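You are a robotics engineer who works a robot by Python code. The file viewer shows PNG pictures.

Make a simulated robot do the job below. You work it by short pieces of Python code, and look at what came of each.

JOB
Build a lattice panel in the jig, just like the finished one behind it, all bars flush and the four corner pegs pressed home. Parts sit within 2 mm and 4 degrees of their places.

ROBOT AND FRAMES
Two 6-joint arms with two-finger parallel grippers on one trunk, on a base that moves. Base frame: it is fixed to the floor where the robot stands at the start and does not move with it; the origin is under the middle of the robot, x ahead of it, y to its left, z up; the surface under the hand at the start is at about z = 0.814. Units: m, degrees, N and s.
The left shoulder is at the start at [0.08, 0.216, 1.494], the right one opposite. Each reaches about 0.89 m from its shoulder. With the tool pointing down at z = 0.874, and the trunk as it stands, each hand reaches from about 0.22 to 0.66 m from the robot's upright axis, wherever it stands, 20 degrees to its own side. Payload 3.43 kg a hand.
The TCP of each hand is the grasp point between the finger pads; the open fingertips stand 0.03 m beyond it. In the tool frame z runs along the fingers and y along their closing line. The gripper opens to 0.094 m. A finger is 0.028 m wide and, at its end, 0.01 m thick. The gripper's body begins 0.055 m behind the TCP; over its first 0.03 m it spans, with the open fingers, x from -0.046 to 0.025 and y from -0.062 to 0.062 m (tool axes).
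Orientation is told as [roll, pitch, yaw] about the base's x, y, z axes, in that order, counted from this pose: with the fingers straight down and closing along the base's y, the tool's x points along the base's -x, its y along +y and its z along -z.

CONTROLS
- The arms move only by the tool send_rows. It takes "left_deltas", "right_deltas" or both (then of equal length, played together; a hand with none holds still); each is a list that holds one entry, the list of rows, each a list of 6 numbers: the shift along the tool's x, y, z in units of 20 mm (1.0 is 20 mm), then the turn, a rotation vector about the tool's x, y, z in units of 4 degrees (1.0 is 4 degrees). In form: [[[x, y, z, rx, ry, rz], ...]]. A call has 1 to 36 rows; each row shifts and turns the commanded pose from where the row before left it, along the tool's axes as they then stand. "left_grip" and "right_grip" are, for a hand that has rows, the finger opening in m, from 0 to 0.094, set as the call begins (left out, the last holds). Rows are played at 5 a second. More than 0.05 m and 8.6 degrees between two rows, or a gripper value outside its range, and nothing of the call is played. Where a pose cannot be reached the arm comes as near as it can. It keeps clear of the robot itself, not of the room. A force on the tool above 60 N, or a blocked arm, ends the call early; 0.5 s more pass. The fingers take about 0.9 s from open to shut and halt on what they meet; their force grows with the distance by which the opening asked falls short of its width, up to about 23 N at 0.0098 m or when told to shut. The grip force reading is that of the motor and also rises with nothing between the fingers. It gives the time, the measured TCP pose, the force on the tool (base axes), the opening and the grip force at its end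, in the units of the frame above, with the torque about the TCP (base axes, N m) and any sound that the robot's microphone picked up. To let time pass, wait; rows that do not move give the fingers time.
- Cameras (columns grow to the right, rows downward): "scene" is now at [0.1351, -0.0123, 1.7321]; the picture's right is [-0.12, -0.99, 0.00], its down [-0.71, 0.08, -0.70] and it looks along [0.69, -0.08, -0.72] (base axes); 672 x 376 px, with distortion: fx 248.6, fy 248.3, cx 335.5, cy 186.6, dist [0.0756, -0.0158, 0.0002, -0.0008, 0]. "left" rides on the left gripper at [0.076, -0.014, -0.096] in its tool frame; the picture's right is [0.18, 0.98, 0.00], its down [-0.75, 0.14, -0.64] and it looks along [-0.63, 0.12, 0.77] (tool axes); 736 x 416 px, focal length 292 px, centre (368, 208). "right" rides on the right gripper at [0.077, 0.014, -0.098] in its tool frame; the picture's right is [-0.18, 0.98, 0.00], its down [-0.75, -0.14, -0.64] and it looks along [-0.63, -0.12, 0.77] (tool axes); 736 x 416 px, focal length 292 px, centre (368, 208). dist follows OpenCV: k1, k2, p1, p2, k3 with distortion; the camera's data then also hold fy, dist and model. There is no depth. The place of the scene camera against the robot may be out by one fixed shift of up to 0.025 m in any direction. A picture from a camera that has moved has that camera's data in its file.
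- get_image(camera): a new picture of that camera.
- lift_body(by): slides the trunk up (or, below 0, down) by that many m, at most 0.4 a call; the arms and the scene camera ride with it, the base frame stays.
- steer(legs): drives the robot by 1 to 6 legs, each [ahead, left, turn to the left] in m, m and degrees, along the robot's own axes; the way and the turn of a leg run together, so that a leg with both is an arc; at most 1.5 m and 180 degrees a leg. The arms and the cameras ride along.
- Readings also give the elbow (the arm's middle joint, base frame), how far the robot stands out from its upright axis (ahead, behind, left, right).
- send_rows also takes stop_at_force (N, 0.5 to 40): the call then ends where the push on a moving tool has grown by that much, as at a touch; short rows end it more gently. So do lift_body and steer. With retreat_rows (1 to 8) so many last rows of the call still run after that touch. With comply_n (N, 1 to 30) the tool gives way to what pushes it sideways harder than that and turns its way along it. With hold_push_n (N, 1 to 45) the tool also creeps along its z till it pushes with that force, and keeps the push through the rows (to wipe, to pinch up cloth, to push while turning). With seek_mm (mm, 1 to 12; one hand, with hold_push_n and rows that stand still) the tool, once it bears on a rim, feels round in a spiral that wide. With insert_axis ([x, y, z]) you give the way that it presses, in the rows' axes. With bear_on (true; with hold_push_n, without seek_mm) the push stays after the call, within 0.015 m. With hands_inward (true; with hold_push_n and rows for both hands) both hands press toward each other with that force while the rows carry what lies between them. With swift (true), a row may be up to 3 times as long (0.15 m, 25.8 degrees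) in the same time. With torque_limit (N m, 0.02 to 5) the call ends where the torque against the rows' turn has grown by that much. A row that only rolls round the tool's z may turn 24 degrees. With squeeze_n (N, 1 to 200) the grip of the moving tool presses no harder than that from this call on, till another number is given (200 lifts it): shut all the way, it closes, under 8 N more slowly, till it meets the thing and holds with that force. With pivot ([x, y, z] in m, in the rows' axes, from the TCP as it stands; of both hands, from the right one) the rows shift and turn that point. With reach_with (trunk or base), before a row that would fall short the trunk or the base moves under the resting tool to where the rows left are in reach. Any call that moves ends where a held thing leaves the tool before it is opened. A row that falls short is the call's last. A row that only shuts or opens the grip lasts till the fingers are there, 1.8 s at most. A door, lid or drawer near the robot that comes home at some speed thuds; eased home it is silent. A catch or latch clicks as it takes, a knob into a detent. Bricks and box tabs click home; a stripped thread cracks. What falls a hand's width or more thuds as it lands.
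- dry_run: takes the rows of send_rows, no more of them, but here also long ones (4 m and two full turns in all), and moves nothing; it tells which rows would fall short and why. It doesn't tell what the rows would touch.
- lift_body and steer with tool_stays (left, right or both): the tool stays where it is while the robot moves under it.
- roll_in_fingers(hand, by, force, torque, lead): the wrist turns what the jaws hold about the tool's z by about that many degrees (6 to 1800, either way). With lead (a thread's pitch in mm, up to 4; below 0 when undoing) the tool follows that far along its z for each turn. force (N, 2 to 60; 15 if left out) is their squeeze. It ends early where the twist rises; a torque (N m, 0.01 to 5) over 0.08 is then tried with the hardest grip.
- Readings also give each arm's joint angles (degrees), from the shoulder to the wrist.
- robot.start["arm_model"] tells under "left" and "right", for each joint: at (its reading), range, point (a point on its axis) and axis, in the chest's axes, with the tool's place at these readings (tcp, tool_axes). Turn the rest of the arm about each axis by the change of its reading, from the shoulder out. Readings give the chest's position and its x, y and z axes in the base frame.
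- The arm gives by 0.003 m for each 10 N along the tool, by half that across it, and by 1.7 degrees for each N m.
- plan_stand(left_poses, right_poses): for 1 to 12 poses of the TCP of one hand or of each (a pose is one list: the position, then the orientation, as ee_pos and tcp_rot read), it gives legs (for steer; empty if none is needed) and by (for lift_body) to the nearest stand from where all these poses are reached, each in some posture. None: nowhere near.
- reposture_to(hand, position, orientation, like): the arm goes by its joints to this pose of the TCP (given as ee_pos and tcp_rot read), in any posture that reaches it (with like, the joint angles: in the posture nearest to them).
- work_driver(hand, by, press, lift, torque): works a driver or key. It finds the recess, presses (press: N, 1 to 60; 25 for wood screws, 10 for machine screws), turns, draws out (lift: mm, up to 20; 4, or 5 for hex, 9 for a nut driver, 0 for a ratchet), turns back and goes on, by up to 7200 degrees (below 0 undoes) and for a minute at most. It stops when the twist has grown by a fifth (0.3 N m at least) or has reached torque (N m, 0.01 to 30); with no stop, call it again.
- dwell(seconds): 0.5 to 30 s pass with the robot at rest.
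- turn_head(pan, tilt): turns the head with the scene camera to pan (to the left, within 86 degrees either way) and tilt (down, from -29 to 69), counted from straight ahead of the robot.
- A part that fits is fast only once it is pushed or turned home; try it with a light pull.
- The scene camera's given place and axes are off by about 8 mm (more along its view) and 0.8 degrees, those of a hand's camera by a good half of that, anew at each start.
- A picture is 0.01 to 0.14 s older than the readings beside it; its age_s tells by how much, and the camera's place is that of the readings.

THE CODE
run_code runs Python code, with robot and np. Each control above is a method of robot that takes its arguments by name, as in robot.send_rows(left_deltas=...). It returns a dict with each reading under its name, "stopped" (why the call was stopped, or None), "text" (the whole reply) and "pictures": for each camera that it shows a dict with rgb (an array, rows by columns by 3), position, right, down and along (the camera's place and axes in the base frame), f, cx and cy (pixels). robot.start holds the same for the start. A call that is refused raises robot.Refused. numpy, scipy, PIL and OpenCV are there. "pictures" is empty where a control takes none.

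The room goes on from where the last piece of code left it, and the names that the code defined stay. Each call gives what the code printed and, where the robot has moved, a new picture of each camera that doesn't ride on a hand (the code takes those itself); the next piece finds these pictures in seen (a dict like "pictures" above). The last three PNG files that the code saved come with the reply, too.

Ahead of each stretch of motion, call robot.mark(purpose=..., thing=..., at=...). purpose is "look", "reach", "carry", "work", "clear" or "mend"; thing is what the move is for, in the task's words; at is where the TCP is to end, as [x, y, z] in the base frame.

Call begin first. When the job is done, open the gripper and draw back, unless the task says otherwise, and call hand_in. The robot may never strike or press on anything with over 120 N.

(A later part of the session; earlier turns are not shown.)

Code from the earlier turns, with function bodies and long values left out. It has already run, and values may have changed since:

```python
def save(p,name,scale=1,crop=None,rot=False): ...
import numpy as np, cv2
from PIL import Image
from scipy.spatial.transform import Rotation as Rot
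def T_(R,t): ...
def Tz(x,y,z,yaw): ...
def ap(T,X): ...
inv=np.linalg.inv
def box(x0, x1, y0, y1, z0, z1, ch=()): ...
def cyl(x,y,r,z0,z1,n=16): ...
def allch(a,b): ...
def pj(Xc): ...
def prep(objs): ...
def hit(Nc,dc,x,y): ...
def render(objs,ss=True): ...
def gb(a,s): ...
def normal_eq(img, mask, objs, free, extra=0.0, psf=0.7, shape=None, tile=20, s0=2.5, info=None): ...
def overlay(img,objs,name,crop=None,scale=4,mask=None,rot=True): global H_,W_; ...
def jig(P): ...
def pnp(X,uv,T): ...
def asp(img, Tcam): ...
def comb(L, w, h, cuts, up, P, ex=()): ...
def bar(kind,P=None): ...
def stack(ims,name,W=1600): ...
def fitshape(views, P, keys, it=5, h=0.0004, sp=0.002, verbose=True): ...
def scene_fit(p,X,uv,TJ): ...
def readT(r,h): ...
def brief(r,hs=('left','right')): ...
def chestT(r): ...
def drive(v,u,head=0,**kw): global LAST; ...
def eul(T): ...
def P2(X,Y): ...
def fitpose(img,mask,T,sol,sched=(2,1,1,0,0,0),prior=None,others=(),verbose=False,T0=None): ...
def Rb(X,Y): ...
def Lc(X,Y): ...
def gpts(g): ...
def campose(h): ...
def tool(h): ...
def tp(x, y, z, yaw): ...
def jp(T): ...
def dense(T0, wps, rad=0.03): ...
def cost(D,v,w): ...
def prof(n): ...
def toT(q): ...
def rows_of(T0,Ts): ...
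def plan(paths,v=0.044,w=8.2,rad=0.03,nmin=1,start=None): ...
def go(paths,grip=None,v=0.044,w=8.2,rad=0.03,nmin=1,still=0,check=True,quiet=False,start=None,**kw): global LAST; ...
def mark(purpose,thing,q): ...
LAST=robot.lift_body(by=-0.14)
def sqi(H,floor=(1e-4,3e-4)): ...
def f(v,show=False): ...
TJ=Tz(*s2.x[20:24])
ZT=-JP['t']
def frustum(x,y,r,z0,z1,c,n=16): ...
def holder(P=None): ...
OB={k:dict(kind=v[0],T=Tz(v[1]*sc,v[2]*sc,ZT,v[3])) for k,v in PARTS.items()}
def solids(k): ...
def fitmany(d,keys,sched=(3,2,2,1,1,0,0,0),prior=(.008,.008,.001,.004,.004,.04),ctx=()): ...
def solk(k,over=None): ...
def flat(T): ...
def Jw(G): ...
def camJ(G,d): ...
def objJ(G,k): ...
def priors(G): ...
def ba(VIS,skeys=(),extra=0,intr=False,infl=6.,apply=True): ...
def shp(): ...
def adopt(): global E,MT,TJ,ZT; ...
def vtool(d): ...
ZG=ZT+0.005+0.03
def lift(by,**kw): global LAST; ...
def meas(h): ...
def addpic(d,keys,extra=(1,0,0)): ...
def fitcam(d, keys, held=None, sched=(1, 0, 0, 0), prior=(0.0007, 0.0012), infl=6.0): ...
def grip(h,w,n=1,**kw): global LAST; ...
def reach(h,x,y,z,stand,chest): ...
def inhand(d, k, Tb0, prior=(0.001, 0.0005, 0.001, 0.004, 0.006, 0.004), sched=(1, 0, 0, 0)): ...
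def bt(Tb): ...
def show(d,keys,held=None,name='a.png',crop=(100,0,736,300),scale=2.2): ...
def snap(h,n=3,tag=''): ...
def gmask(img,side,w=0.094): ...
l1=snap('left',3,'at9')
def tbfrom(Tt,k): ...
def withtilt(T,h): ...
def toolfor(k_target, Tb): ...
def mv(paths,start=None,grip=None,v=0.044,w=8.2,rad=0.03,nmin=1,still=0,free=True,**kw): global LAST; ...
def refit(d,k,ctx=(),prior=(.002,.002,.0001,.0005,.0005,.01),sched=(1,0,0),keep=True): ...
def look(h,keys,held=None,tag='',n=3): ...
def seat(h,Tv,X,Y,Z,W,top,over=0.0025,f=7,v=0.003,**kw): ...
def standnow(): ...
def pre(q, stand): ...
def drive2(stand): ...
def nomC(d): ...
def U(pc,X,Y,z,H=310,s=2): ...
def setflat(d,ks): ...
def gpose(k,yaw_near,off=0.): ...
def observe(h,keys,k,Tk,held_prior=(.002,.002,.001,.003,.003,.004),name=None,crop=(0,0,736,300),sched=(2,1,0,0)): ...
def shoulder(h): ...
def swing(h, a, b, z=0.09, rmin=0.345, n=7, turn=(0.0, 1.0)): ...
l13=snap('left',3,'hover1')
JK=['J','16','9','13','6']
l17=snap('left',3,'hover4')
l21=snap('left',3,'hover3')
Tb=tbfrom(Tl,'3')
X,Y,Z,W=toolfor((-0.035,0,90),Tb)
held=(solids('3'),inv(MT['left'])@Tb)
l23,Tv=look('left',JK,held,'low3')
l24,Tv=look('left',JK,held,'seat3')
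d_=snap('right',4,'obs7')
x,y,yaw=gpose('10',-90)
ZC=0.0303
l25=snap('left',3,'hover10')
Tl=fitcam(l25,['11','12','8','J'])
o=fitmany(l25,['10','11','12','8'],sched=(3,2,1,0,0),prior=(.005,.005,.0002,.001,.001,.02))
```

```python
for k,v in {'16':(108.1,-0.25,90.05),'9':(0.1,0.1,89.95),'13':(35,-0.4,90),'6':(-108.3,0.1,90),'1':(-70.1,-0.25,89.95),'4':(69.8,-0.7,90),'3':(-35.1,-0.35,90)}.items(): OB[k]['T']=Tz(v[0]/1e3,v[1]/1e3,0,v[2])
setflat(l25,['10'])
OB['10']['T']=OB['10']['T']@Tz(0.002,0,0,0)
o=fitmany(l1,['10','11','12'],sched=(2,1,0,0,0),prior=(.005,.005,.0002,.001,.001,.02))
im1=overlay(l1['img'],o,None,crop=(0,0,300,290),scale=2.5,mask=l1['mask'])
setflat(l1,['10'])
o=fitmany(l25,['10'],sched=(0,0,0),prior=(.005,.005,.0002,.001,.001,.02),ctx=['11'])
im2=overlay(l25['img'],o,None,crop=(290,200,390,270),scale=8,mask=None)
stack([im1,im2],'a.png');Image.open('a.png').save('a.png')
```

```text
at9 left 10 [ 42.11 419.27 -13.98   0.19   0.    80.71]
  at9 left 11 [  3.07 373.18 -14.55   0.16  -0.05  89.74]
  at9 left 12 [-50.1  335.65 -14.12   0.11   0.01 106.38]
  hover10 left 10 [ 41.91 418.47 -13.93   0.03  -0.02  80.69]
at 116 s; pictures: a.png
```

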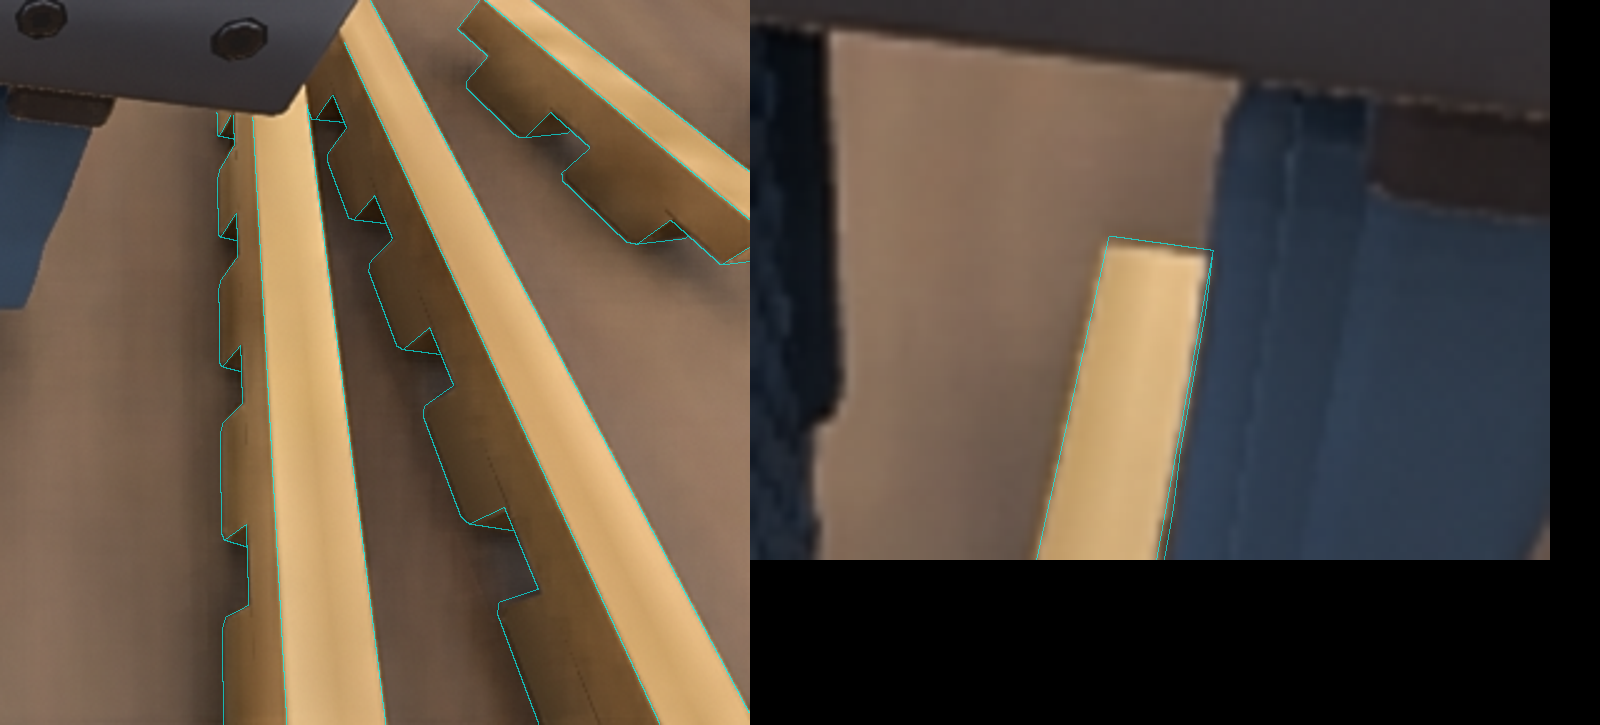

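```python
OB['10']['T']=Tz(0.0421,0.4194,ZT,80.7)
x,y,yaw=gpose('10',-90)
r=mv({'left':[(x,y,0.055,yaw),(x,y,ZC,yaw)]},start={'left':Tl},v=0.018,grip={'left':0.022})
l26,Tl=look('left',['10','11','12','8'],tag='at10');Tb=tbfrom(Tl,'10');print(bt(Tb))
show(l26,['10','11','12','8'],crop=(0,0,600,290),scale=1.8)
```

```text
left rows 5 at [ 41.57 417.52  29.82   0.05   0.23 -99.56] -cmd [-0.08 -1.42  0.29  0.05  0.23  0.1 ] F [-0.2, 0.9, -0.6] M [-0.03, 0.01, -0.01] w 0.0222 q [  13   -5    0  108    0 -102  -87]
  look at10 [ 41.77 418.62  30.41   0.18   0.22 -99.51] meas [ 41.57 417.52  29.82   0.05   0.23 -99.56] q 5.9 9369
[ -0.65   0.   -44.47   0.     0.22 180.  ]
at 118 s; pictures: scene, a.png
```

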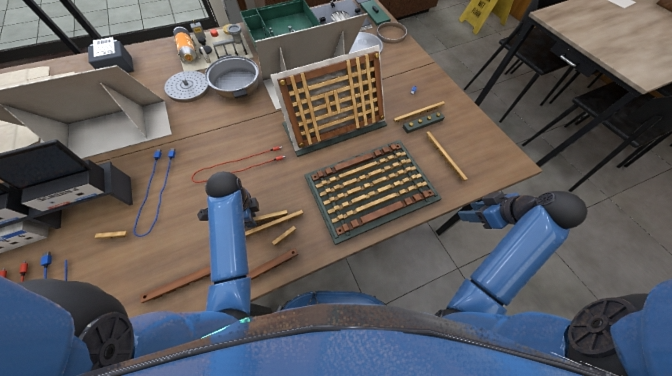

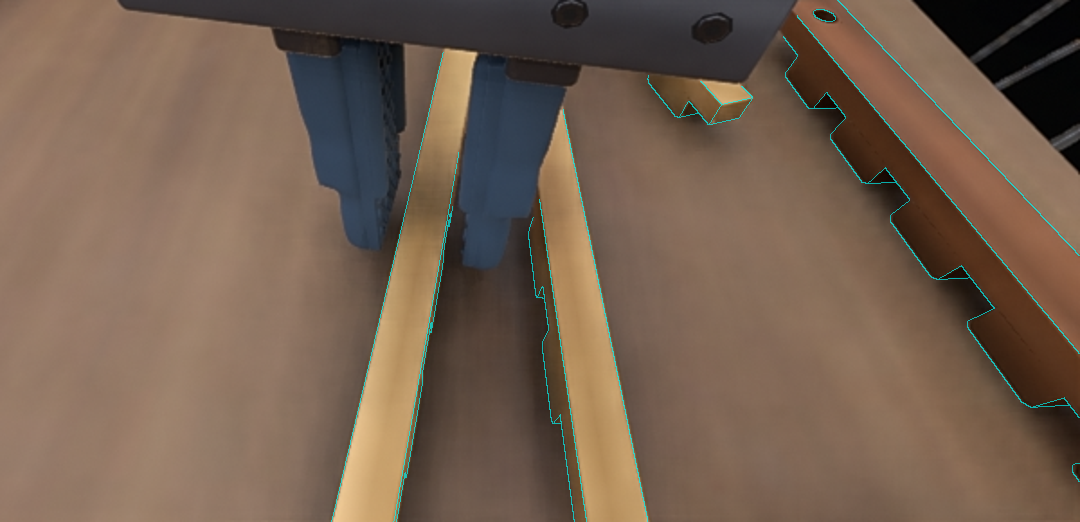

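```python
grip('left',0.0)
X,Y,Z,W=toolfor((0,0.0987,180),Tb);print(X,Y,Z,W);held=(solids('10'),inv(MT['left'])@Tb)
mark('carry','cross bar',(X,Y,Z))
r=mv({'left':[(x,y,0.09,yaw),(0.02,0.25,0.095,-45),(X,Y,0.095,W),(X,Y,Z+0.027,W)]},rad=0.025,v=0.035)
l27,Tv=look('left',JK,held,'low10');print('bar',eul(inv(TJ)@Tv@Tb),bt(inhand(l27,'10',Tb,prior=(.001,.0005,.0003,.004,.004,.004))[0]))
d_,T_o=observe('right',JK+['15'],'10',inv(TJ)@Tv@Tb,name='b.png',crop=(400,80,736,290))
show(l27,JK,held,crop=(0,0,736,300),scale=1.8)
```

```text
grip left 0.011 22.5 F [-0.9, -0.3, 0.5] M [0.0, 0.04, 0.0] None 
0.00065 0.0987 0.044469999999999996 0
left rows 16 at [ 0.62 99.91 68.37  0.08 -0.02  0.27] -cmd [-0.03  1.21 -3.1   0.08 -0.02  0.27] F [0.4, -0.2, -0.4] M [-0.01, -0.01, -0.02] w 0.0109 q [ -30   20    0   83    0 -103   55]
  look low10 [ 0.12 98.22 68.99  0.21  0.12  0.28] meas [ 0.62 99.91 68.37  0.08 -0.02  0.27] q 7.4 39542
bar [  -0.63   98.38   24.52   -0.21    0.1  -179.72] [ -1.12  -0.16 -44.63   0.84   0.31 179.94]
  observed 10 [  1.71 100.38  23.75  -0.52   0.26 179.82] 7.0 cam [-2.19 -0.86 -0.83  0.02  0.07 -0.08]
at 122 s; pictures: scene, b.png, a.png
```

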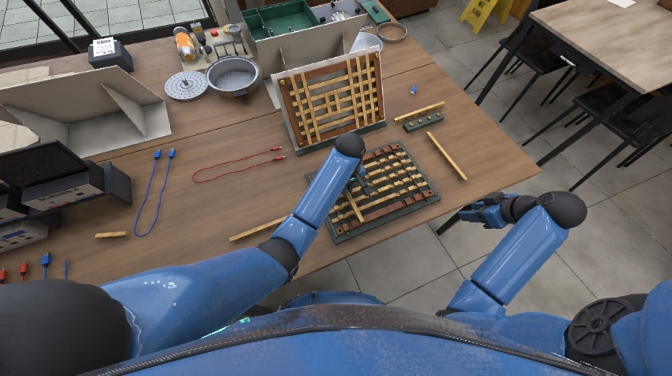

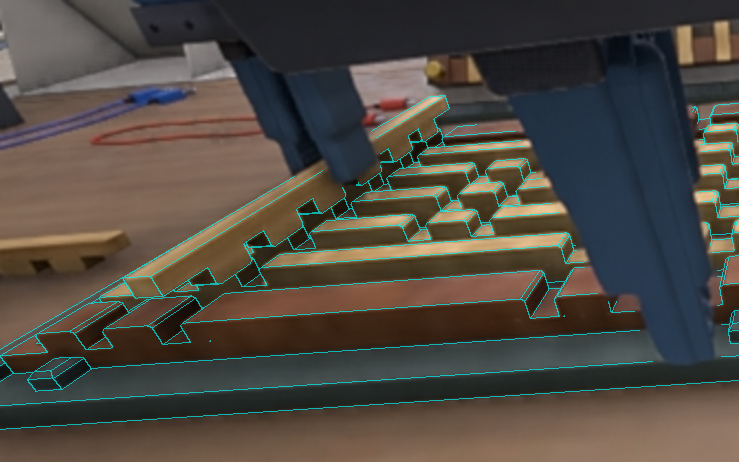

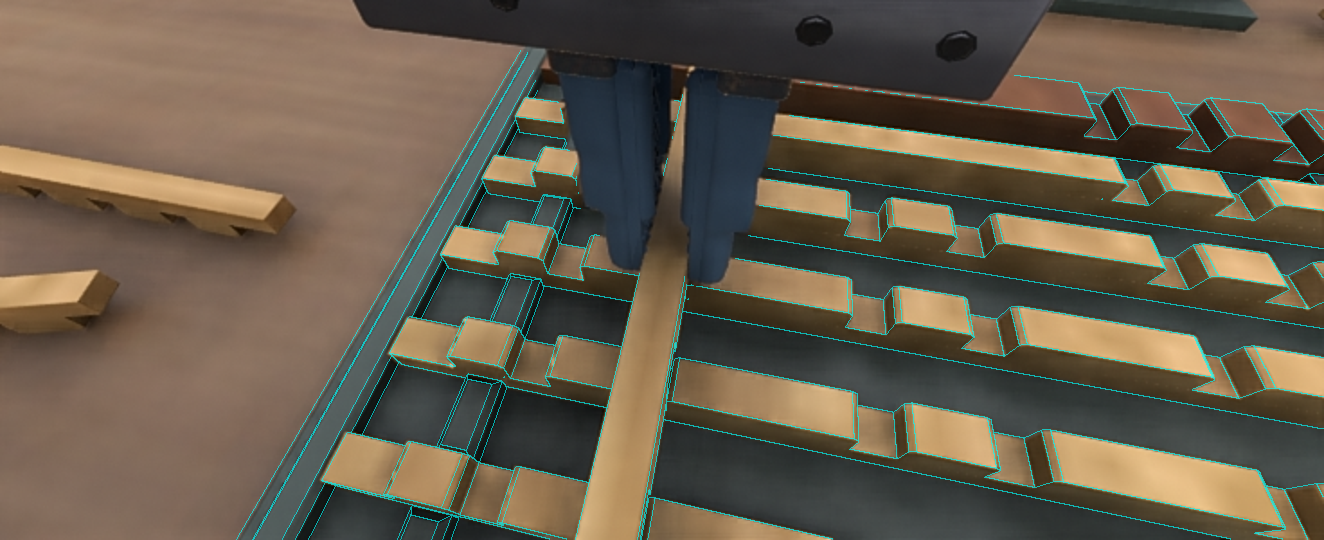

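```python
r=mv({'left':[(X,Y,Z+0.022,W),(X,Y,0.049,W)]},v=0.003,rad=0.001,start={'left':Tv},stop_at_force=8)
l28,Tv=look('left',JK,held,'seat10');print('bar',eul(inv(TJ)@Tv@Tb),bt(inhand(l28,'10',Tb,prior=(.001,.0005,.001,.004,.004,.004))[0]))
d_,T_o=observe('right',JK+['15'],'10',inv(TJ)@Tv@Tb,held_prior=(.0007,.0003,.002,.003,.01,.002))
save(d_['img'],'a.png',4,(440,110,736,280),rot=True)
```

```text
left rows 9 at [ 2.09 99.18 53.25  0.19 -0.01  0.24] -cmd [ 0.91 -0.3   2.54  0.19 -0.01  0.52] F [-0.1, 0.1, 0.8] M [-0.02, -0.02, 0.01] w 0.0109 q [ -30   19    0   81    0 -100   55]
STOP/NOTE: stopped in row 9 (left hand): the force on the tool changed by as much as was asked; the commanded pose now lies on the row's line, as far along as the tool got ["stopped in row 9 (left hand): the force on the tool changed by as much as was asked; the commanded pose now lies on the row's line, as far along as the tool got"]
  look seat10 [ 1.37 98.56 53.98  0.2   0.06  0.2 ] meas [ 2.09 99.18 53.25  0.19 -0.01  0.24] q 7.1 39692
bar [   0.67   98.71    9.51   -0.2     0.16 -179.8 ] [ -0.32   0.1  -45.42   0.54   0.17 179.99]
  observed 10 [   0.02   98.68    9.8    -0.55    0.06 -179.84] 8.8 cam [-2.23 -0.89 -0.75  0.01  0.07 -0.07]
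at 125 s; pictures: scene, a.png
```

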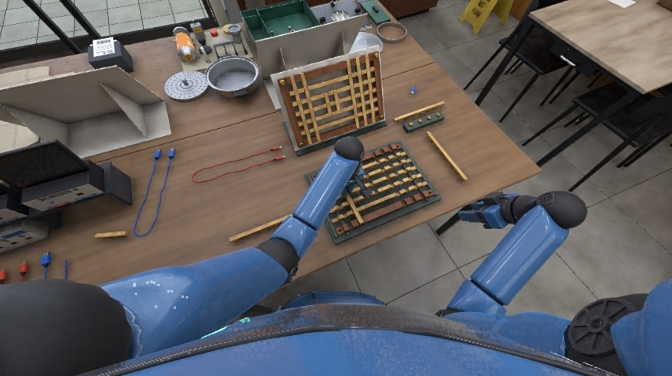

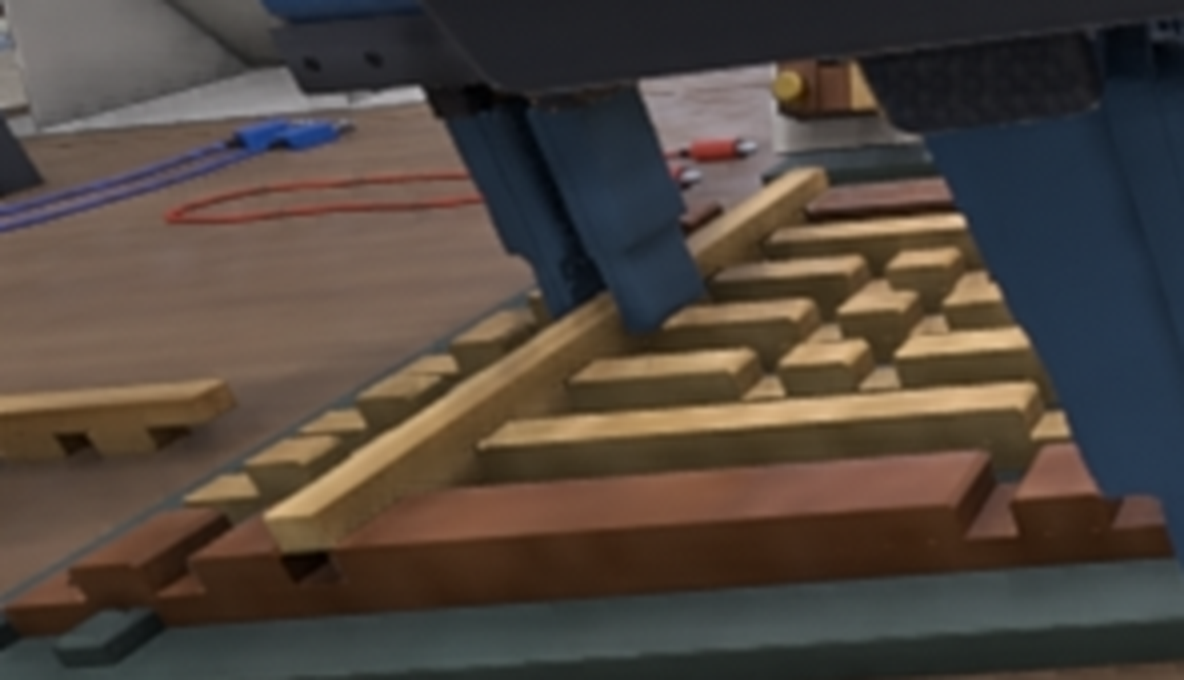

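```python
mark('work','cross bar',(X,Y,0.0504))
r=mv({'left':[(X,Y,0.0465,W)]},v=0.0025,start={'left':Tv},free=False,still=2)
print(LAST.get('left_mean force'))
l29,Tv=look('left',JK,held,'push10');print('bar',eul(inv(TJ)@Tv@Tb),bt(inhand(l29,'10',Tb,prior=(.001,.0005,.001,.004,.004,.004))[0]))
d_,T_o=observe('right',JK+['15'],'10',inv(TJ)@Tv@Tb,held_prior=(.0007,.0003,.002,.003,.01,.002))
save(d_['img'],'a.png',4,(440,110,736,280),rot=True)
```

```text
left rows 6 at [ 1.9  99.17 53.43 -0.   -0.11 -0.1 ] -cmd [ 0.53 -0.15  7.66 -0.   -0.11 -0.14] F [1.9, 3.6, 15.2] M [0.15, 0.03, 0.03] w 0.0109 q [ -30   20    0   80    0 -100   54]
[1.62, 2.91, 15.83]
  look push10 [ 1.35 98.48 53.93  0.07 -0.05 -0.16] meas [ 1.9  99.17 53.43 -0.   -0.11 -0.1 ] q 7.0 39957
bar [  0.74  98.54   9.46  -0.07   0.27 179.84] [  -1.91    0.17  -45.39    0.48    0.34 -179.99]
  observed 10 [  0.03  98.62   9.79  -0.35   0.2  179.84] 7.9 cam [-1.05 -0.88 -0.6  -0.02  0.01  0.01]
at 126 s; pictures: scene, a.png
```

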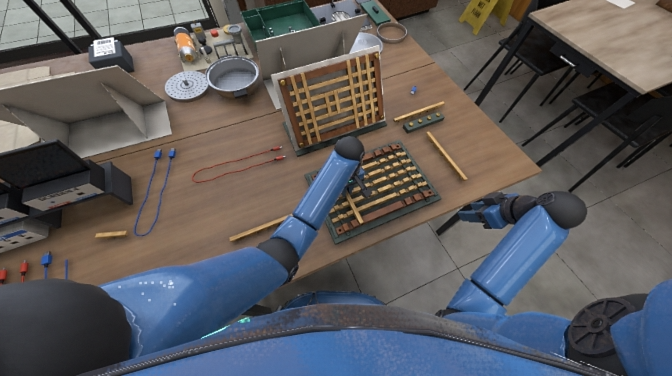

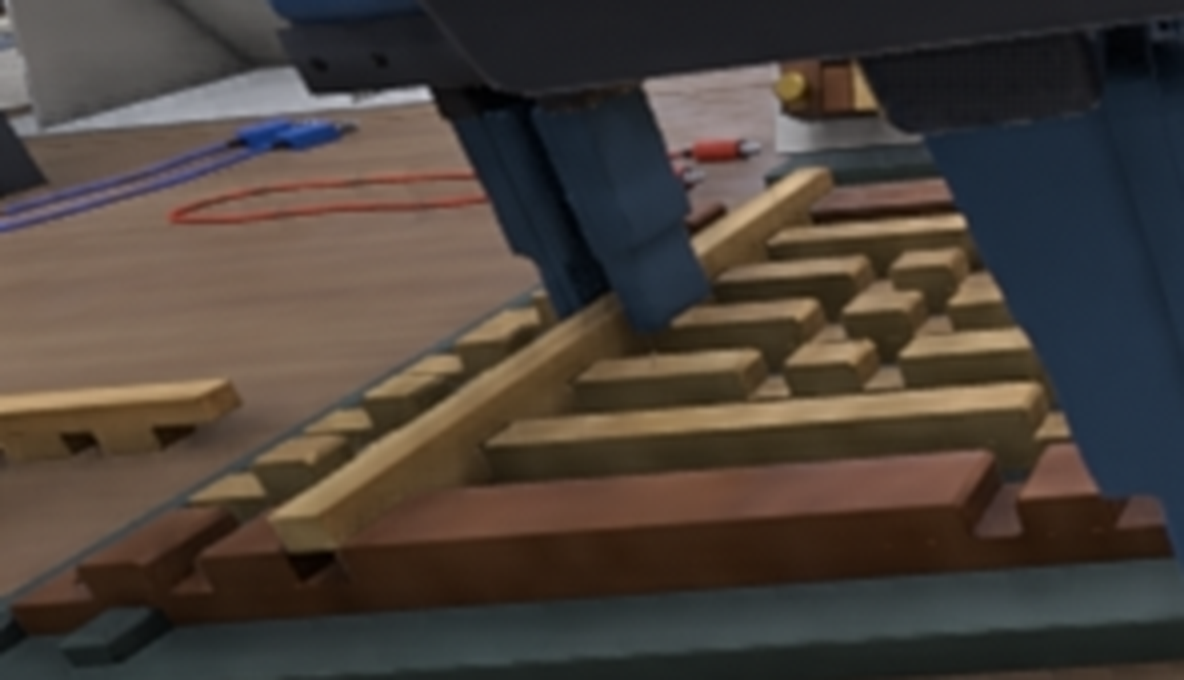

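```python
r=mv({'left':[(X,Y,0.0525,W)]},v=0.004,start={'left':toT(np.r_[X,Y,0.0465,W,0,0])},free=False,grip={'left':0.02},still=1)
l30,Tv=look('left',JK,held,'open10')
Tk=Tz(0.0003,0.0986,0.005,180)
d_,T_o=observe('right',JK+['15'],'10',Tk,held_prior=(.0007,.0003,.005,.003,.01,.002),sched=(2,1,0,0))
save(d_['img'],'a.png',4,(440,110,736,280),rot=True);save(l30['img'],'b.png',3,(220,0,520,280),rot=True)
```

```text
left rows 3 at [ 1.21 96.72 53.77 -0.   -0.2  -0.2 ] -cmd [-0.16 -2.6   2.   -0.   -0.2  -0.24] F [0.0, -1.3, 3.7] M [0.03, 0.03, -0.01] w 0.0201 q [ -30   20    0   81    0 -100   54]
  look open10 [ 0.77 95.84 54.27  0.18 -0.05 -0.17] meas [ 1.21 96.72 53.77 -0.   -0.2  -0.2 ] q 8.1 39659
  observed 10 [   0.55   98.51    4.09   -0.12    0.27 -180.  ] 17.8 cam [-1.13 -1.05 -0.42  0.09  0.06 -0.03]
at 127 s; pictures: scene, a.png, b.png
```

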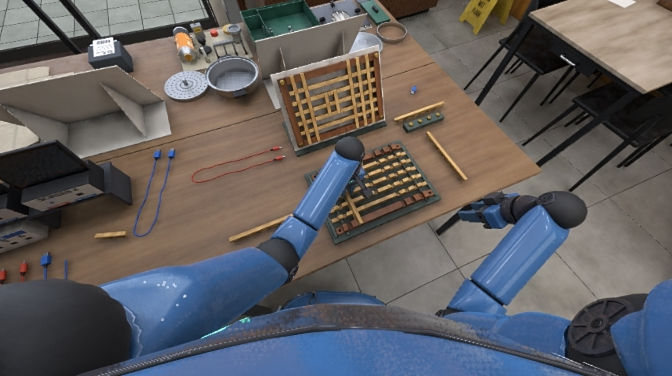

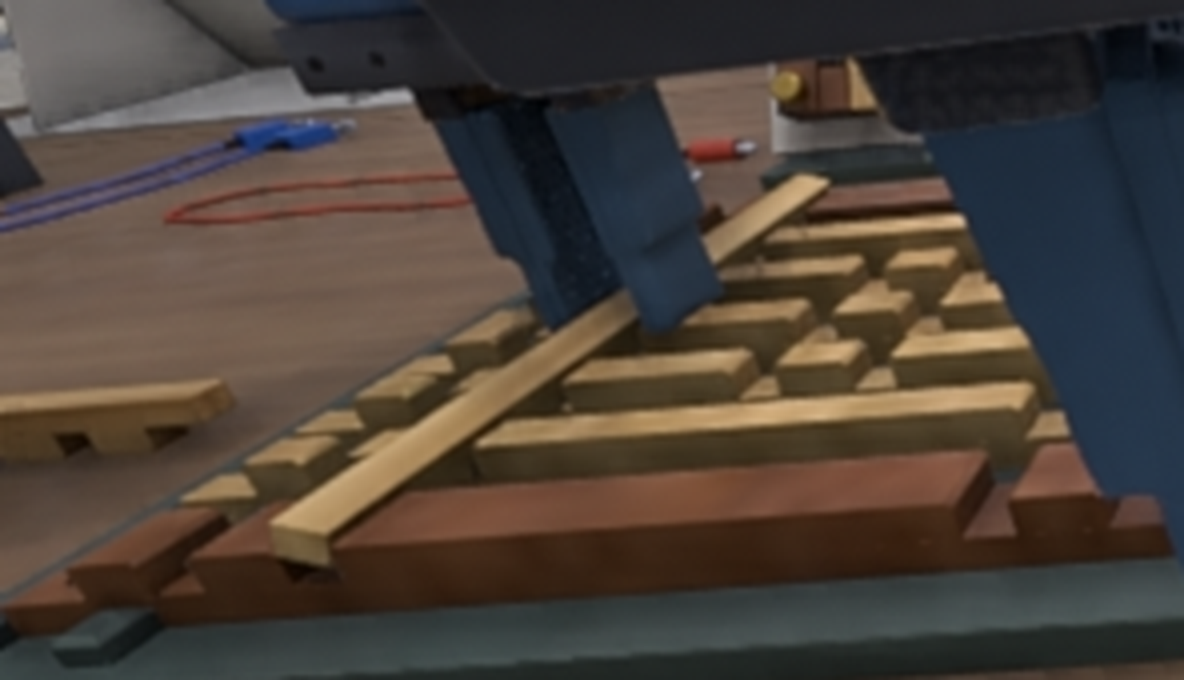

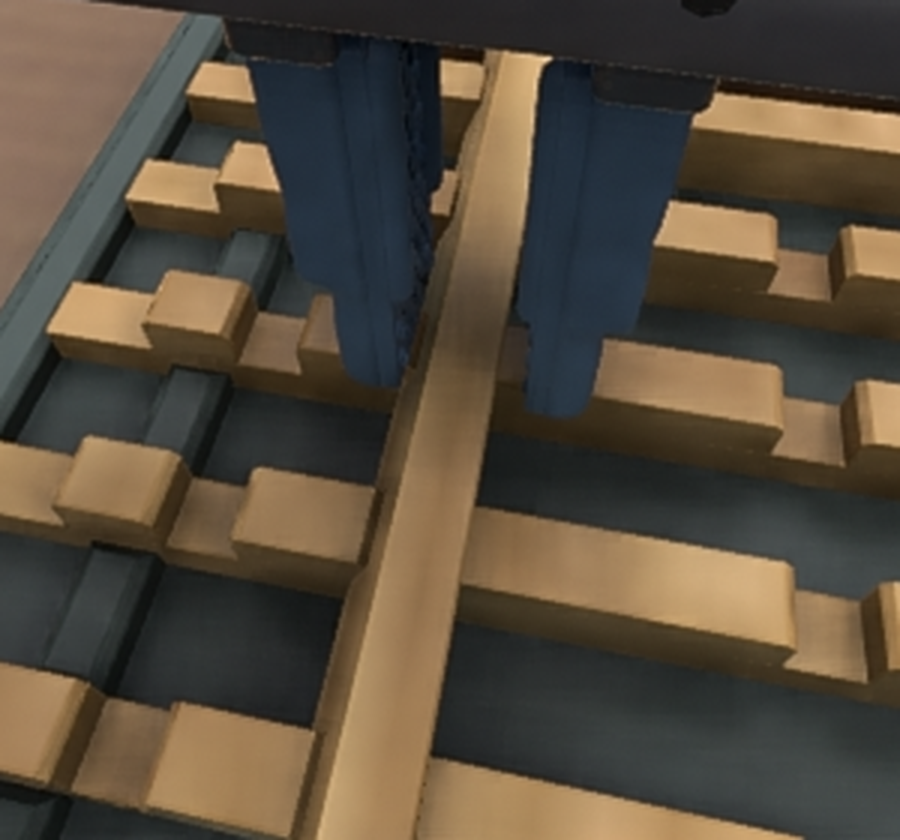

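```python
oth=lambda d:[(inv(d['C'])@OB[j]['T'],solids(j)) for j in JK]
best=[]
for d in (l30,d_):
    for roll in (-10,-20):
        T0=Tz(0.0003,0.0986,0.017,180)@T_(Rot.from_euler('x',roll,degrees=True).as_matrix(),[0,0,0])@Tz(0,0,-0.0102,0)
        T,Hh,q=fitpose(d['img'],d['mask'],inv(d['C'])@T0,solids('10'),(2,1,1,0,0,0),prior=(.0005,.003,.002,.2,.01,.005),others=oth(d))
        print(d['h'],eul(d['C']@T@Tz(0,0,0.0102,0)),q);best.append((d,T))
def fingers(w,tip=0.03): return [box(-0.0134,0.0134,*sorted([s*w/2,s*(w/2+0.0095)]),0.005,tip) for s in(1,-1)]
Tt=inv(TJ)@Tv
im1=overlay(d_['img'],oth(d_)+[(best[3][1],solids('10')),(inv(d_['C'])@Tt,fingers(0.0201))],None,crop=(510,120,690,250),scale=5)
im2=overlay(l30['img'],oth(l30)+[(best[1][1],solids('10')),(inv(l30['C'])@Tt,fingers(0.0201))],None,crop=(300,40,440,170),scale=5)
Image.fromarray(np.hstack([im1,im2])).save('a.png')
```

```text
left [  0.3   98.47  13.45  -9.99   0.84 179.9 ] (np.float64(5.27678070859919), 2126)
left [ -0.11  99.77  17.51 -20.58   1.18 179.79] (np.float64(6.234260747920606), 2868)
right [  0.17 100.15  17.34 -24.91   0.04 179.77] (np.float64(7.298902856275801), 1294)
right [  0.18 100.17  17.35 -24.97   0.04 179.77] (np.float64(7.344881405090973), 1288)
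at 127 s; pictures: a.png
```

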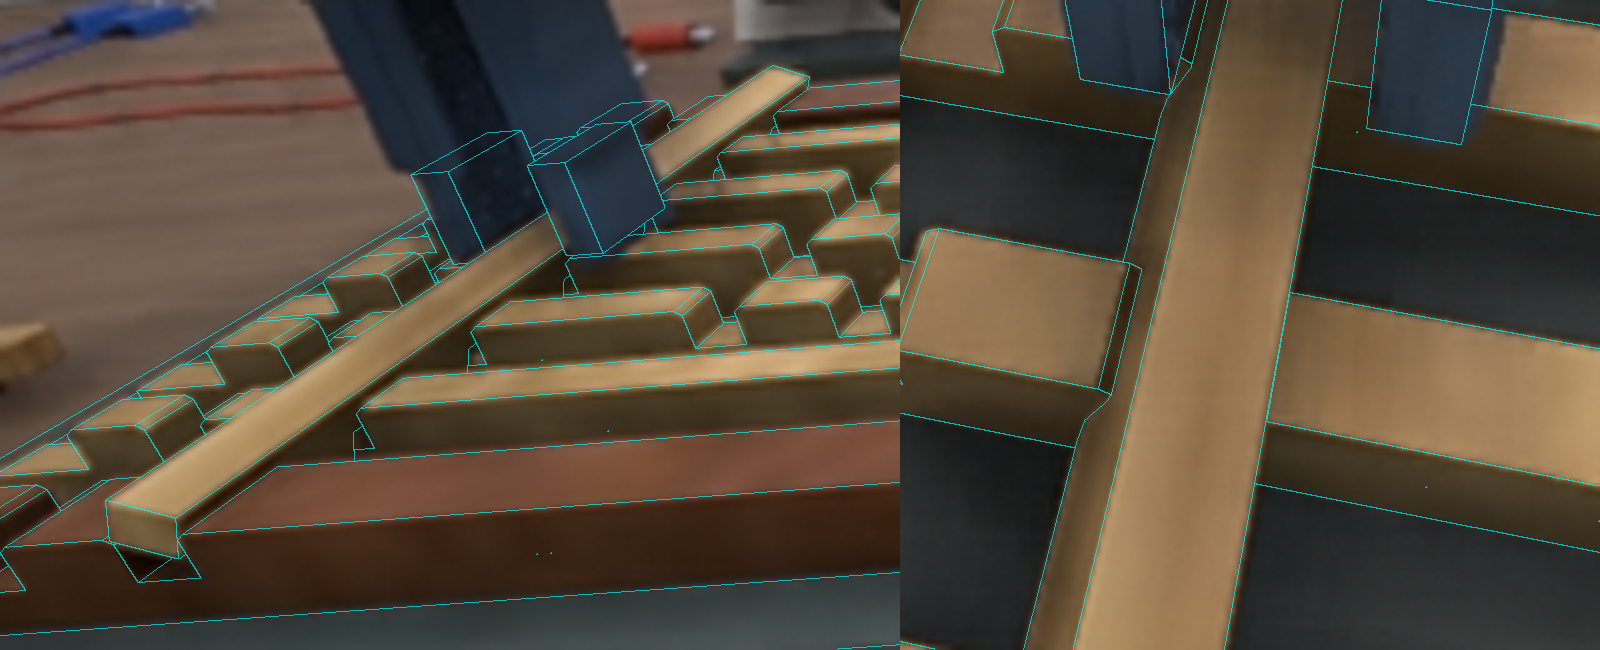

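```python
TIP=0.0337
mark('mend','cross bar',(0,0.101,0.054))
r=mv({'left':[(0.0005,0.097,0.067,0)]},v=0.006,start={'left':Tv})
grip('left',0.0)
l31,Tv=look('left',JK,None,'over10')
r=mv({'left':[(0.0005,0.097,0.0632,0),(0.0005,0.1012,0.0595,0),(0.0005,0.1015,0.053,0)]},v=0.002,rad=0.001,start={'left':Tv},stop_at_force=14)
l32,Tv=look('left',JK,None,'press10')
d_=snap('right',4,'obs');save(d_['img'],'a.png',4,(440,110,736,280),rot=True)
```

```text
left rows 4 at [-0.05 99.84 64.5   0.05 -0.17 -0.09] -cmd [-1.15 -0.64 -0.01  0.05 -0.17 -0.3 ] F [-0.1, -0.4, -0.6] M [0.0, -0.02, -0.02] w 0.0199 q [ -30   19    0   83    0 -102   54]
grip left 0.0 17.8 F [0.7, 0.3, 0.2] M [0.03, -0.03, 0.0] None 
  look over10 [-0.14 98.85 64.91  0.2   0.13 -0.13] meas [ 0.05 99.83 64.64  0.05 -0.16 -0.09] q 8.2 42992
left rows 9 at [  0.3  102.45  54.07   0.08  -0.13  -0.12] -cmd [-1.14 -0.52  1.48  0.08 -0.13 -0.46] F [0.7, 0.0, 0.3] M [-0.01, 0.02, 0.03] w 0.0 q [ -29   19    0   82    0 -100   54]
  look press10 [  0.65 101.52  54.16   0.15   0.09  -0.16] meas [  0.3  102.45  54.07   0.08  -0.13  -0.12] q 8.5 42329
at 131 s; pictures: scene, a.png
```

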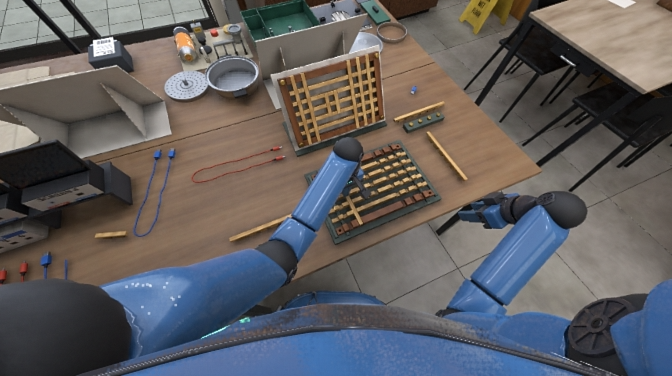

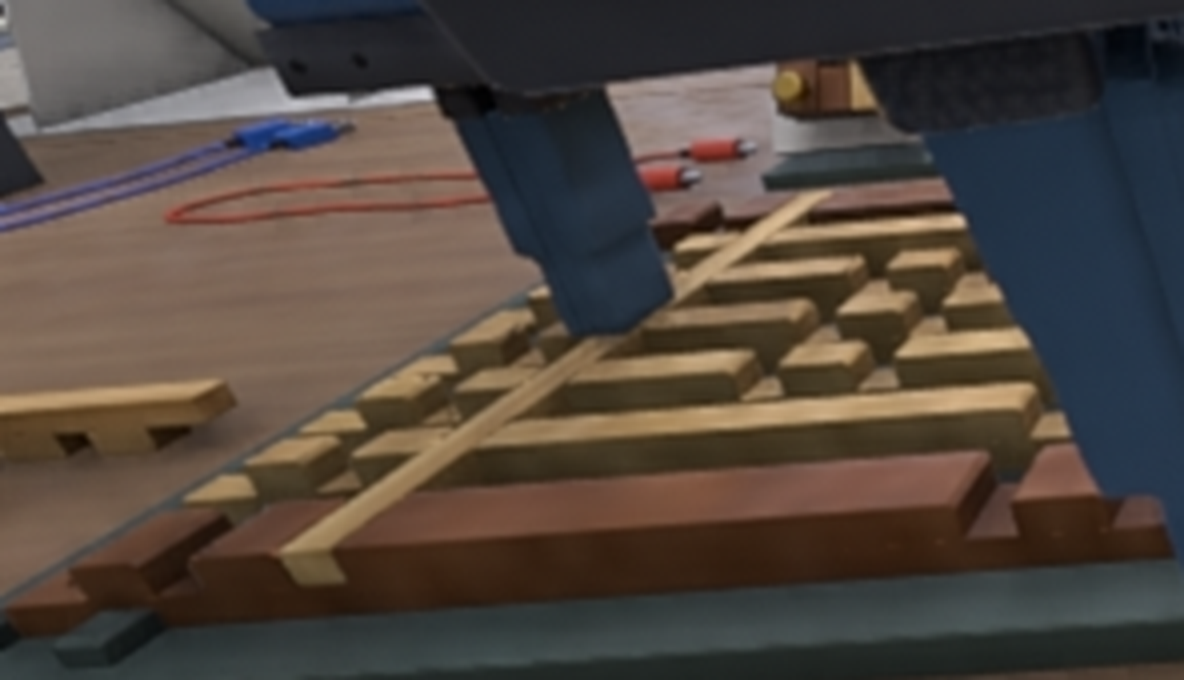

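```python
OB['10']['T']=Tz(0,0.0987,0,0);OB['10']['moved']=True;JK.append('10')
def survey(d,ks,pz=.001):
    fitcam(d,JK+(['15'] if d['h']=='right' and not OB['15'].get('moved') else []),sched=(1,0,0),prior=(.0015,.003));print(d['q'])
    return fitmany(d,ks,sched=(0,0,0),prior=(.001,.001,pz,.002,.003,.002),ctx=[k for k in JK if k not in ks])
o=survey(l32,['9','13','1','4','3','10'],.0003);o=survey(d_,['16','6','10'])
```

```text
(np.float64(8.221671249241261), 42457)
  press10 left 9 [-0.29 -0.23  0.05 -0.31 -0.05 89.96]
  press10 left 13 [35.22 -0.35  0.02 -0.47 -0.05 90.  ]
  press10 left 1 [-70.01   0.01  -0.15   0.13  -0.32  90.  ]
  press10 left 4 [70.17 -0.27 -0.04 -0.53 -0.   89.95]
  press10 left 3 [-35.13  -0.18   0.27  -0.15  -0.08  90.05]
  press10 left 10 [-0.2  98.58 -0.08 -0.09  0.03 -0.16]
(np.float64(6.494599805507513), 21423)
  obs right 16 [107.6   -0.35  -0.59  -0.04  -0.05  90.1 ]
  obs right 6 [-108.03   -0.11    0.04   -0.57    0.03   89.96]
  obs right 10 [-0.43 98.48  0.05  0.12  0.18 -0.1 ]
at 131 s; pictures: none, as the robot has not moved
```

```python
for k,v in {'16':(107.9,-0.3,90.05),'9':(-0.1,-0.25,89.97),'13':(35.05,-0.35,90),'6':(-108.1,-0.1,90),'1':(-70.0,-0.1,89.98),'4':(70,-0.3,90),'3':(-35.1,-0.2,90),'10':(-0.1,98.6,-0.05)}.items(): OB[k]['T']=Tz(v[0]/1e3,v[1]/1e3,0,v[2])
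ims=[]
for d in (l21,l13,l17):
    im=np.ascontiguousarray(np.clip(d['img'],0,255).astype(np.uint8));Ci=inv(d['C'])
    for z,col in((0.093,(255,0,0)),(-0.014,(0,255,0))):
        P=ap(Ci,[[0.25,y,z] for y in np.arange(0.765,1.2,0.02)]);P=P[P[:,2]>0.02]
        for u in pj(P): cv2.circle(im,(int(u[0]),int(u[1])),2,col,-1)
    ims.append(im[::-1,::-1])
Image.fromarray(np.vstack([np.hstack(ims[:2]),np.hstack([ims[2],np.zeros_like(ims[2])])])).save('a.png')
```

```text
at 131 s; pictures: a.png
```

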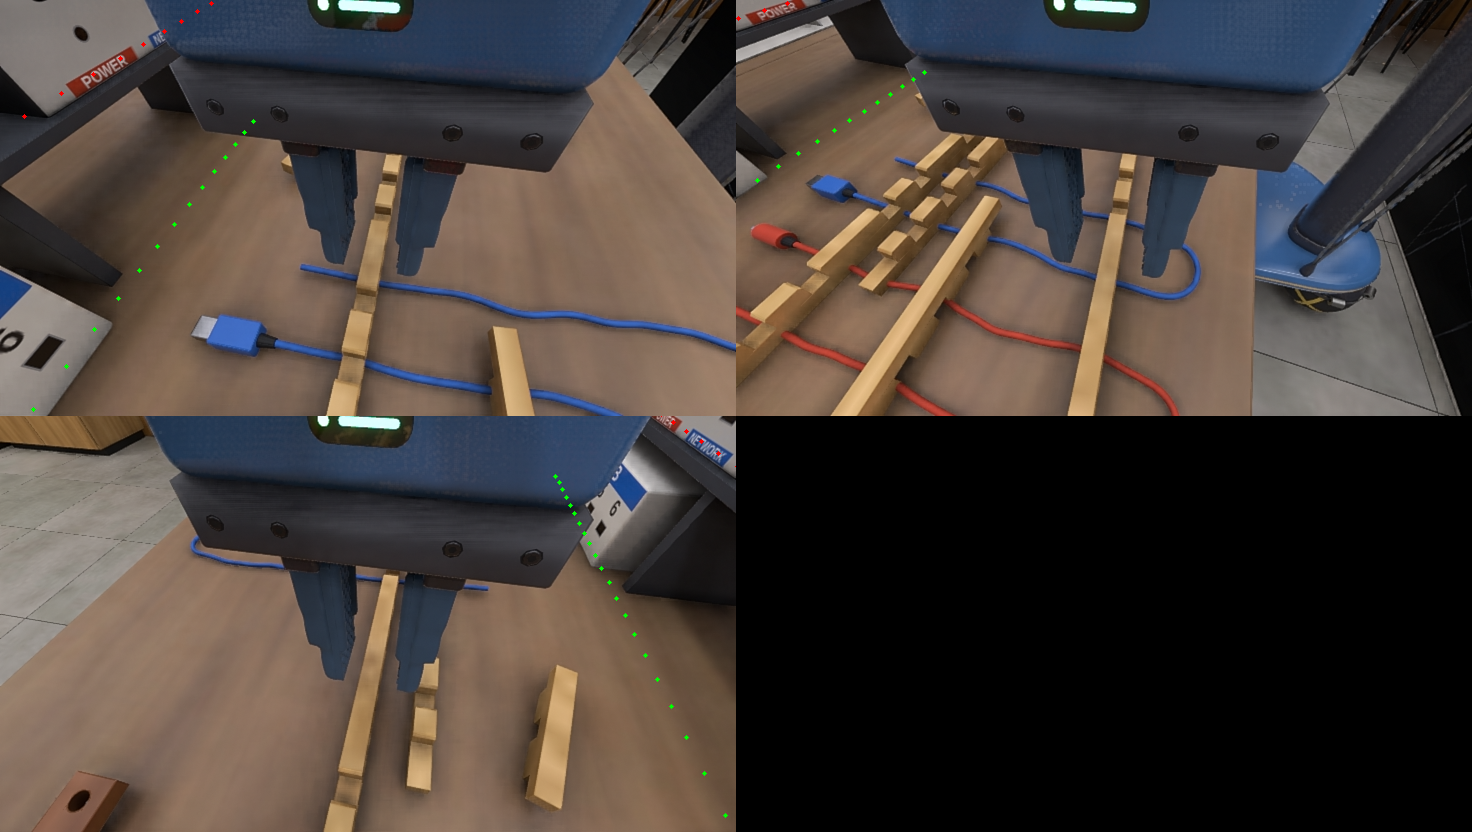

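```python
ZC=0.0063-0.0047+TIP
x,y,yaw=gpose('5',60);print(x,y,yaw,ZC)
mark('reach','short bar',(x,y,ZC))
r=mv({'left':[(0,0.101,0.09,0),(x-0.01,y-0.03,0.09,yaw),(x,y,0.065,yaw)]},rad=0.03,grip={'left':0.028})
l33=snap('left',3,'hover5');pc=nomC(l33)
o=fitmany(l33,['5'],sched=(2,1,0,0,0),prior=(.004,.004,.0001,.001,.001,.03))
Image.fromarray(overlay(l33['img'],o,None,crop=(150,30,550,290),scale=2,mask=l33['mask'])).save('a.png')
```

```text
0.16288020177121293 0.8069921867954536 71.22256783342371 0.0353
left rows 19 at [166.06 805.14  68.36  -0.17  -0.16  70.78] -cmd [ 3.18 -1.85  3.36 -0.17 -0.16 -0.44] F [0.8, -0.9, -0.2] M [-0.01, 0.02, -0.01] w 0.028 q [ 61  32   0  63   0 -95  35]
  hover5 left 5 [164.46 808.32 -13.9    0.    -0.07  71.08]
at 135 s; pictures: scene, a.png
```

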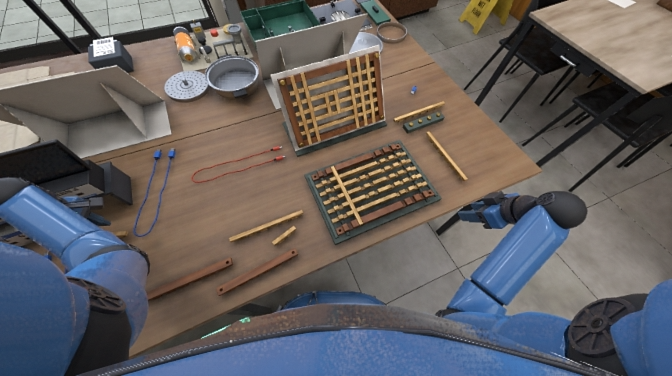

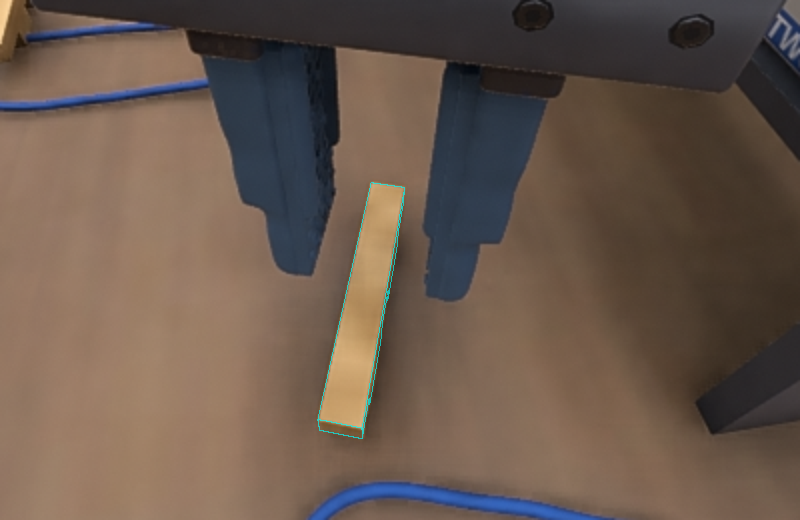

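```python
setflat(l33,['5']);x,y,yaw=gpose('5',60);Tl=TJ@l33['C']@inv(MT['left'])
r=mv({'left':[(x,y,0.05,yaw),(x,y,ZC,yaw)]},start={'left':Tl},v=0.012,grip={'left':0.024})
l34,Tl=look('left',['5'],tag='at5');Tb=tbfrom(Tl,'5');print(bt(Tb),'overlap',(0.0063-(jp(Tl)[2]/1e3-TIP))*1e3)
show(l34,['5'],crop=(150,30,550,290),scale=2)
```

```text
left rows 4 at [164.64 809.47  33.66  -0.13  -0.12  71.31] -cmd [ 2.59 -0.23  0.88 -0.13 -0.12 -0.21] F [-0.5, 0.9, -0.6] M [0.02, -0.02, 0.02] w 0.024 q [ 62  33   0  55   0 -88  35]
  look at5 [164.66 809.2   33.9   -0.15  -0.13  71.29] meas [164.64 809.47  33.66  -0.13  -0.12  71.31] q 7.2 1639
[ -1.01   0.   -47.95   0.     0.14   0.  ] overlap 6.100000000000001
at 136 s; pictures: scene, a.png
```

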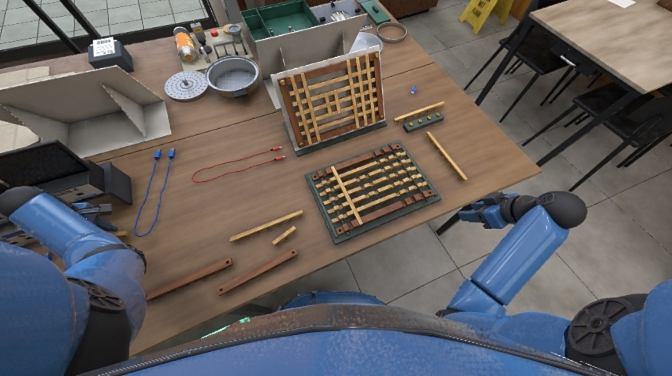

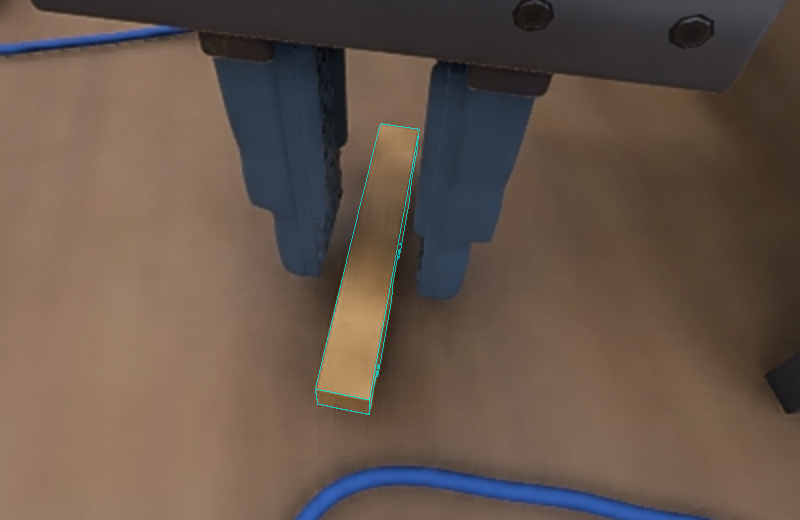

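```python
grip('left',0.0);OB['5']['moved']=True
X,Y,Z,W=toolfor((0,0.0347,0),Tb);print(X,Y,Z,W);held=(solids('5'),inv(MT['left'])@Tb)
mark('carry','short bar',(X,Y,0.0545))
r=mv({'left':[(x-0.005,y,0.09,yaw),(X+0.01,Y+0.05,0.095,W+3),(X,Y,0.09,W),(X,Y,Z+0.027,W)]},rad=0.03)
l35,Tv=look('left',JK,held,'low5');Tb_=inhand(l35,'5',Tb,prior=(.001,.0005,.0003,.004,.004,.004))[0];print('bar',eul(inv(TJ)@Tv@Tb),bt(Tb_))
show(l35,JK,held,crop=(150,0,600,290),scale=2)
```

```text
grip left 0.011 23.2 F [0.6, 0.9, 0.2] M [-0.03, 0.02, 0.02] None 
0.00101 0.0347 0.04795 0
left rows 21 at [-1.32 35.9  73.76 -0.11 -0.25 -0.27] -cmd [-2.33  1.2  -1.19 -0.11 -0.25 -0.27] F [-0.1, -0.2, 0.2] M [-0.01, 0.01, -0.01] w 0.011 q [-34  28   0  70   0 -99  58]
  look low5 [-1.62 35.47 73.89 -0.   -0.18 -0.28] meas [-1.32 35.9  73.76 -0.11 -0.25 -0.27] q 7.4 52872
bar [-2.49 35.47 25.93 -0.   -0.04 -0.28] [ -0.79   0.05 -48.19  -0.34   0.22  -0.13]
at 142 s; pictures: scene, a.png
```

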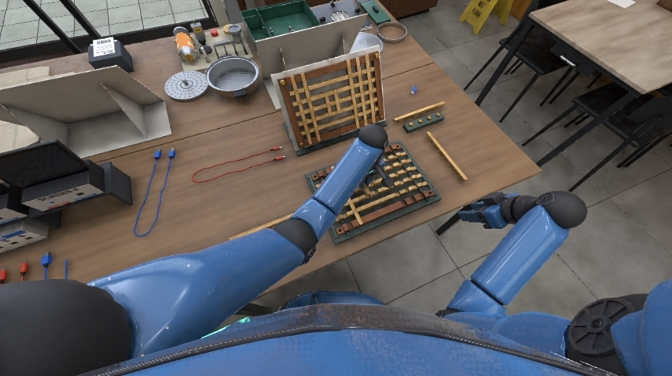

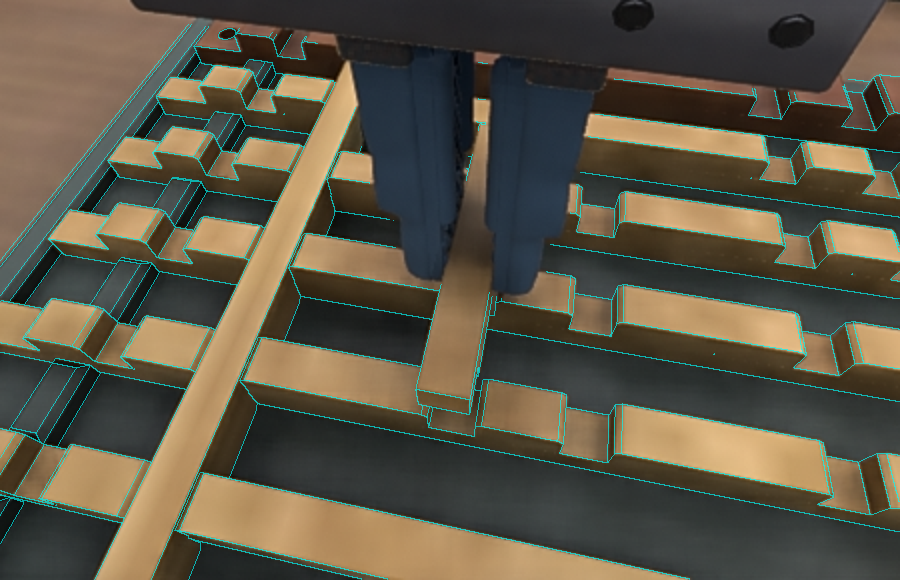

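```python
ZR=0.0203+TIP+0.0005
def insert(h,Tv,X,Y,Z,W,zr=None,f=6):
    return mv({h:[(X,Y,Z+0.0225,W),(X,Y,zr or ZR,W)]},v=0.003,rad=0.001,start={h:Tv},stop_at_force=f)
r=insert('left',Tv,X-0.0001,Y,Z,W)
l36,Tv=look('left',JK,held,'seat5');Tb_=inhand(l36,'5',Tb,prior=(.001,.0005,.0005,.004,.004,.004))[0];print('bar',eul(inv(TJ)@Tv@Tb_),bt(Tb_))
```

```text
left rows 9 at [ 1.22 34.32 56.42  0.01 -0.38 -0.2 ] -cmd [-1.74  0.08  1.16  0.01 -0.38 -0.48] F [-1.5, 1.5, 4.8] M [0.02, -0.08, 0.01] w 0.011 q [-34  29   0  66   0 -95  58]
  look seat5 [ 0.23 33.69 56.17  0.03 -0.28 -0.21] meas [ 1.22 34.32 56.42  0.01 -0.38 -0.2 ] q 8.3 52080
bar [-0.41 33.74  8.45 -0.06 -0.02 -0.24] [ -0.86   0.02 -47.71  -0.1    0.26  -0.03]
at 144 s; pictures: scene
```

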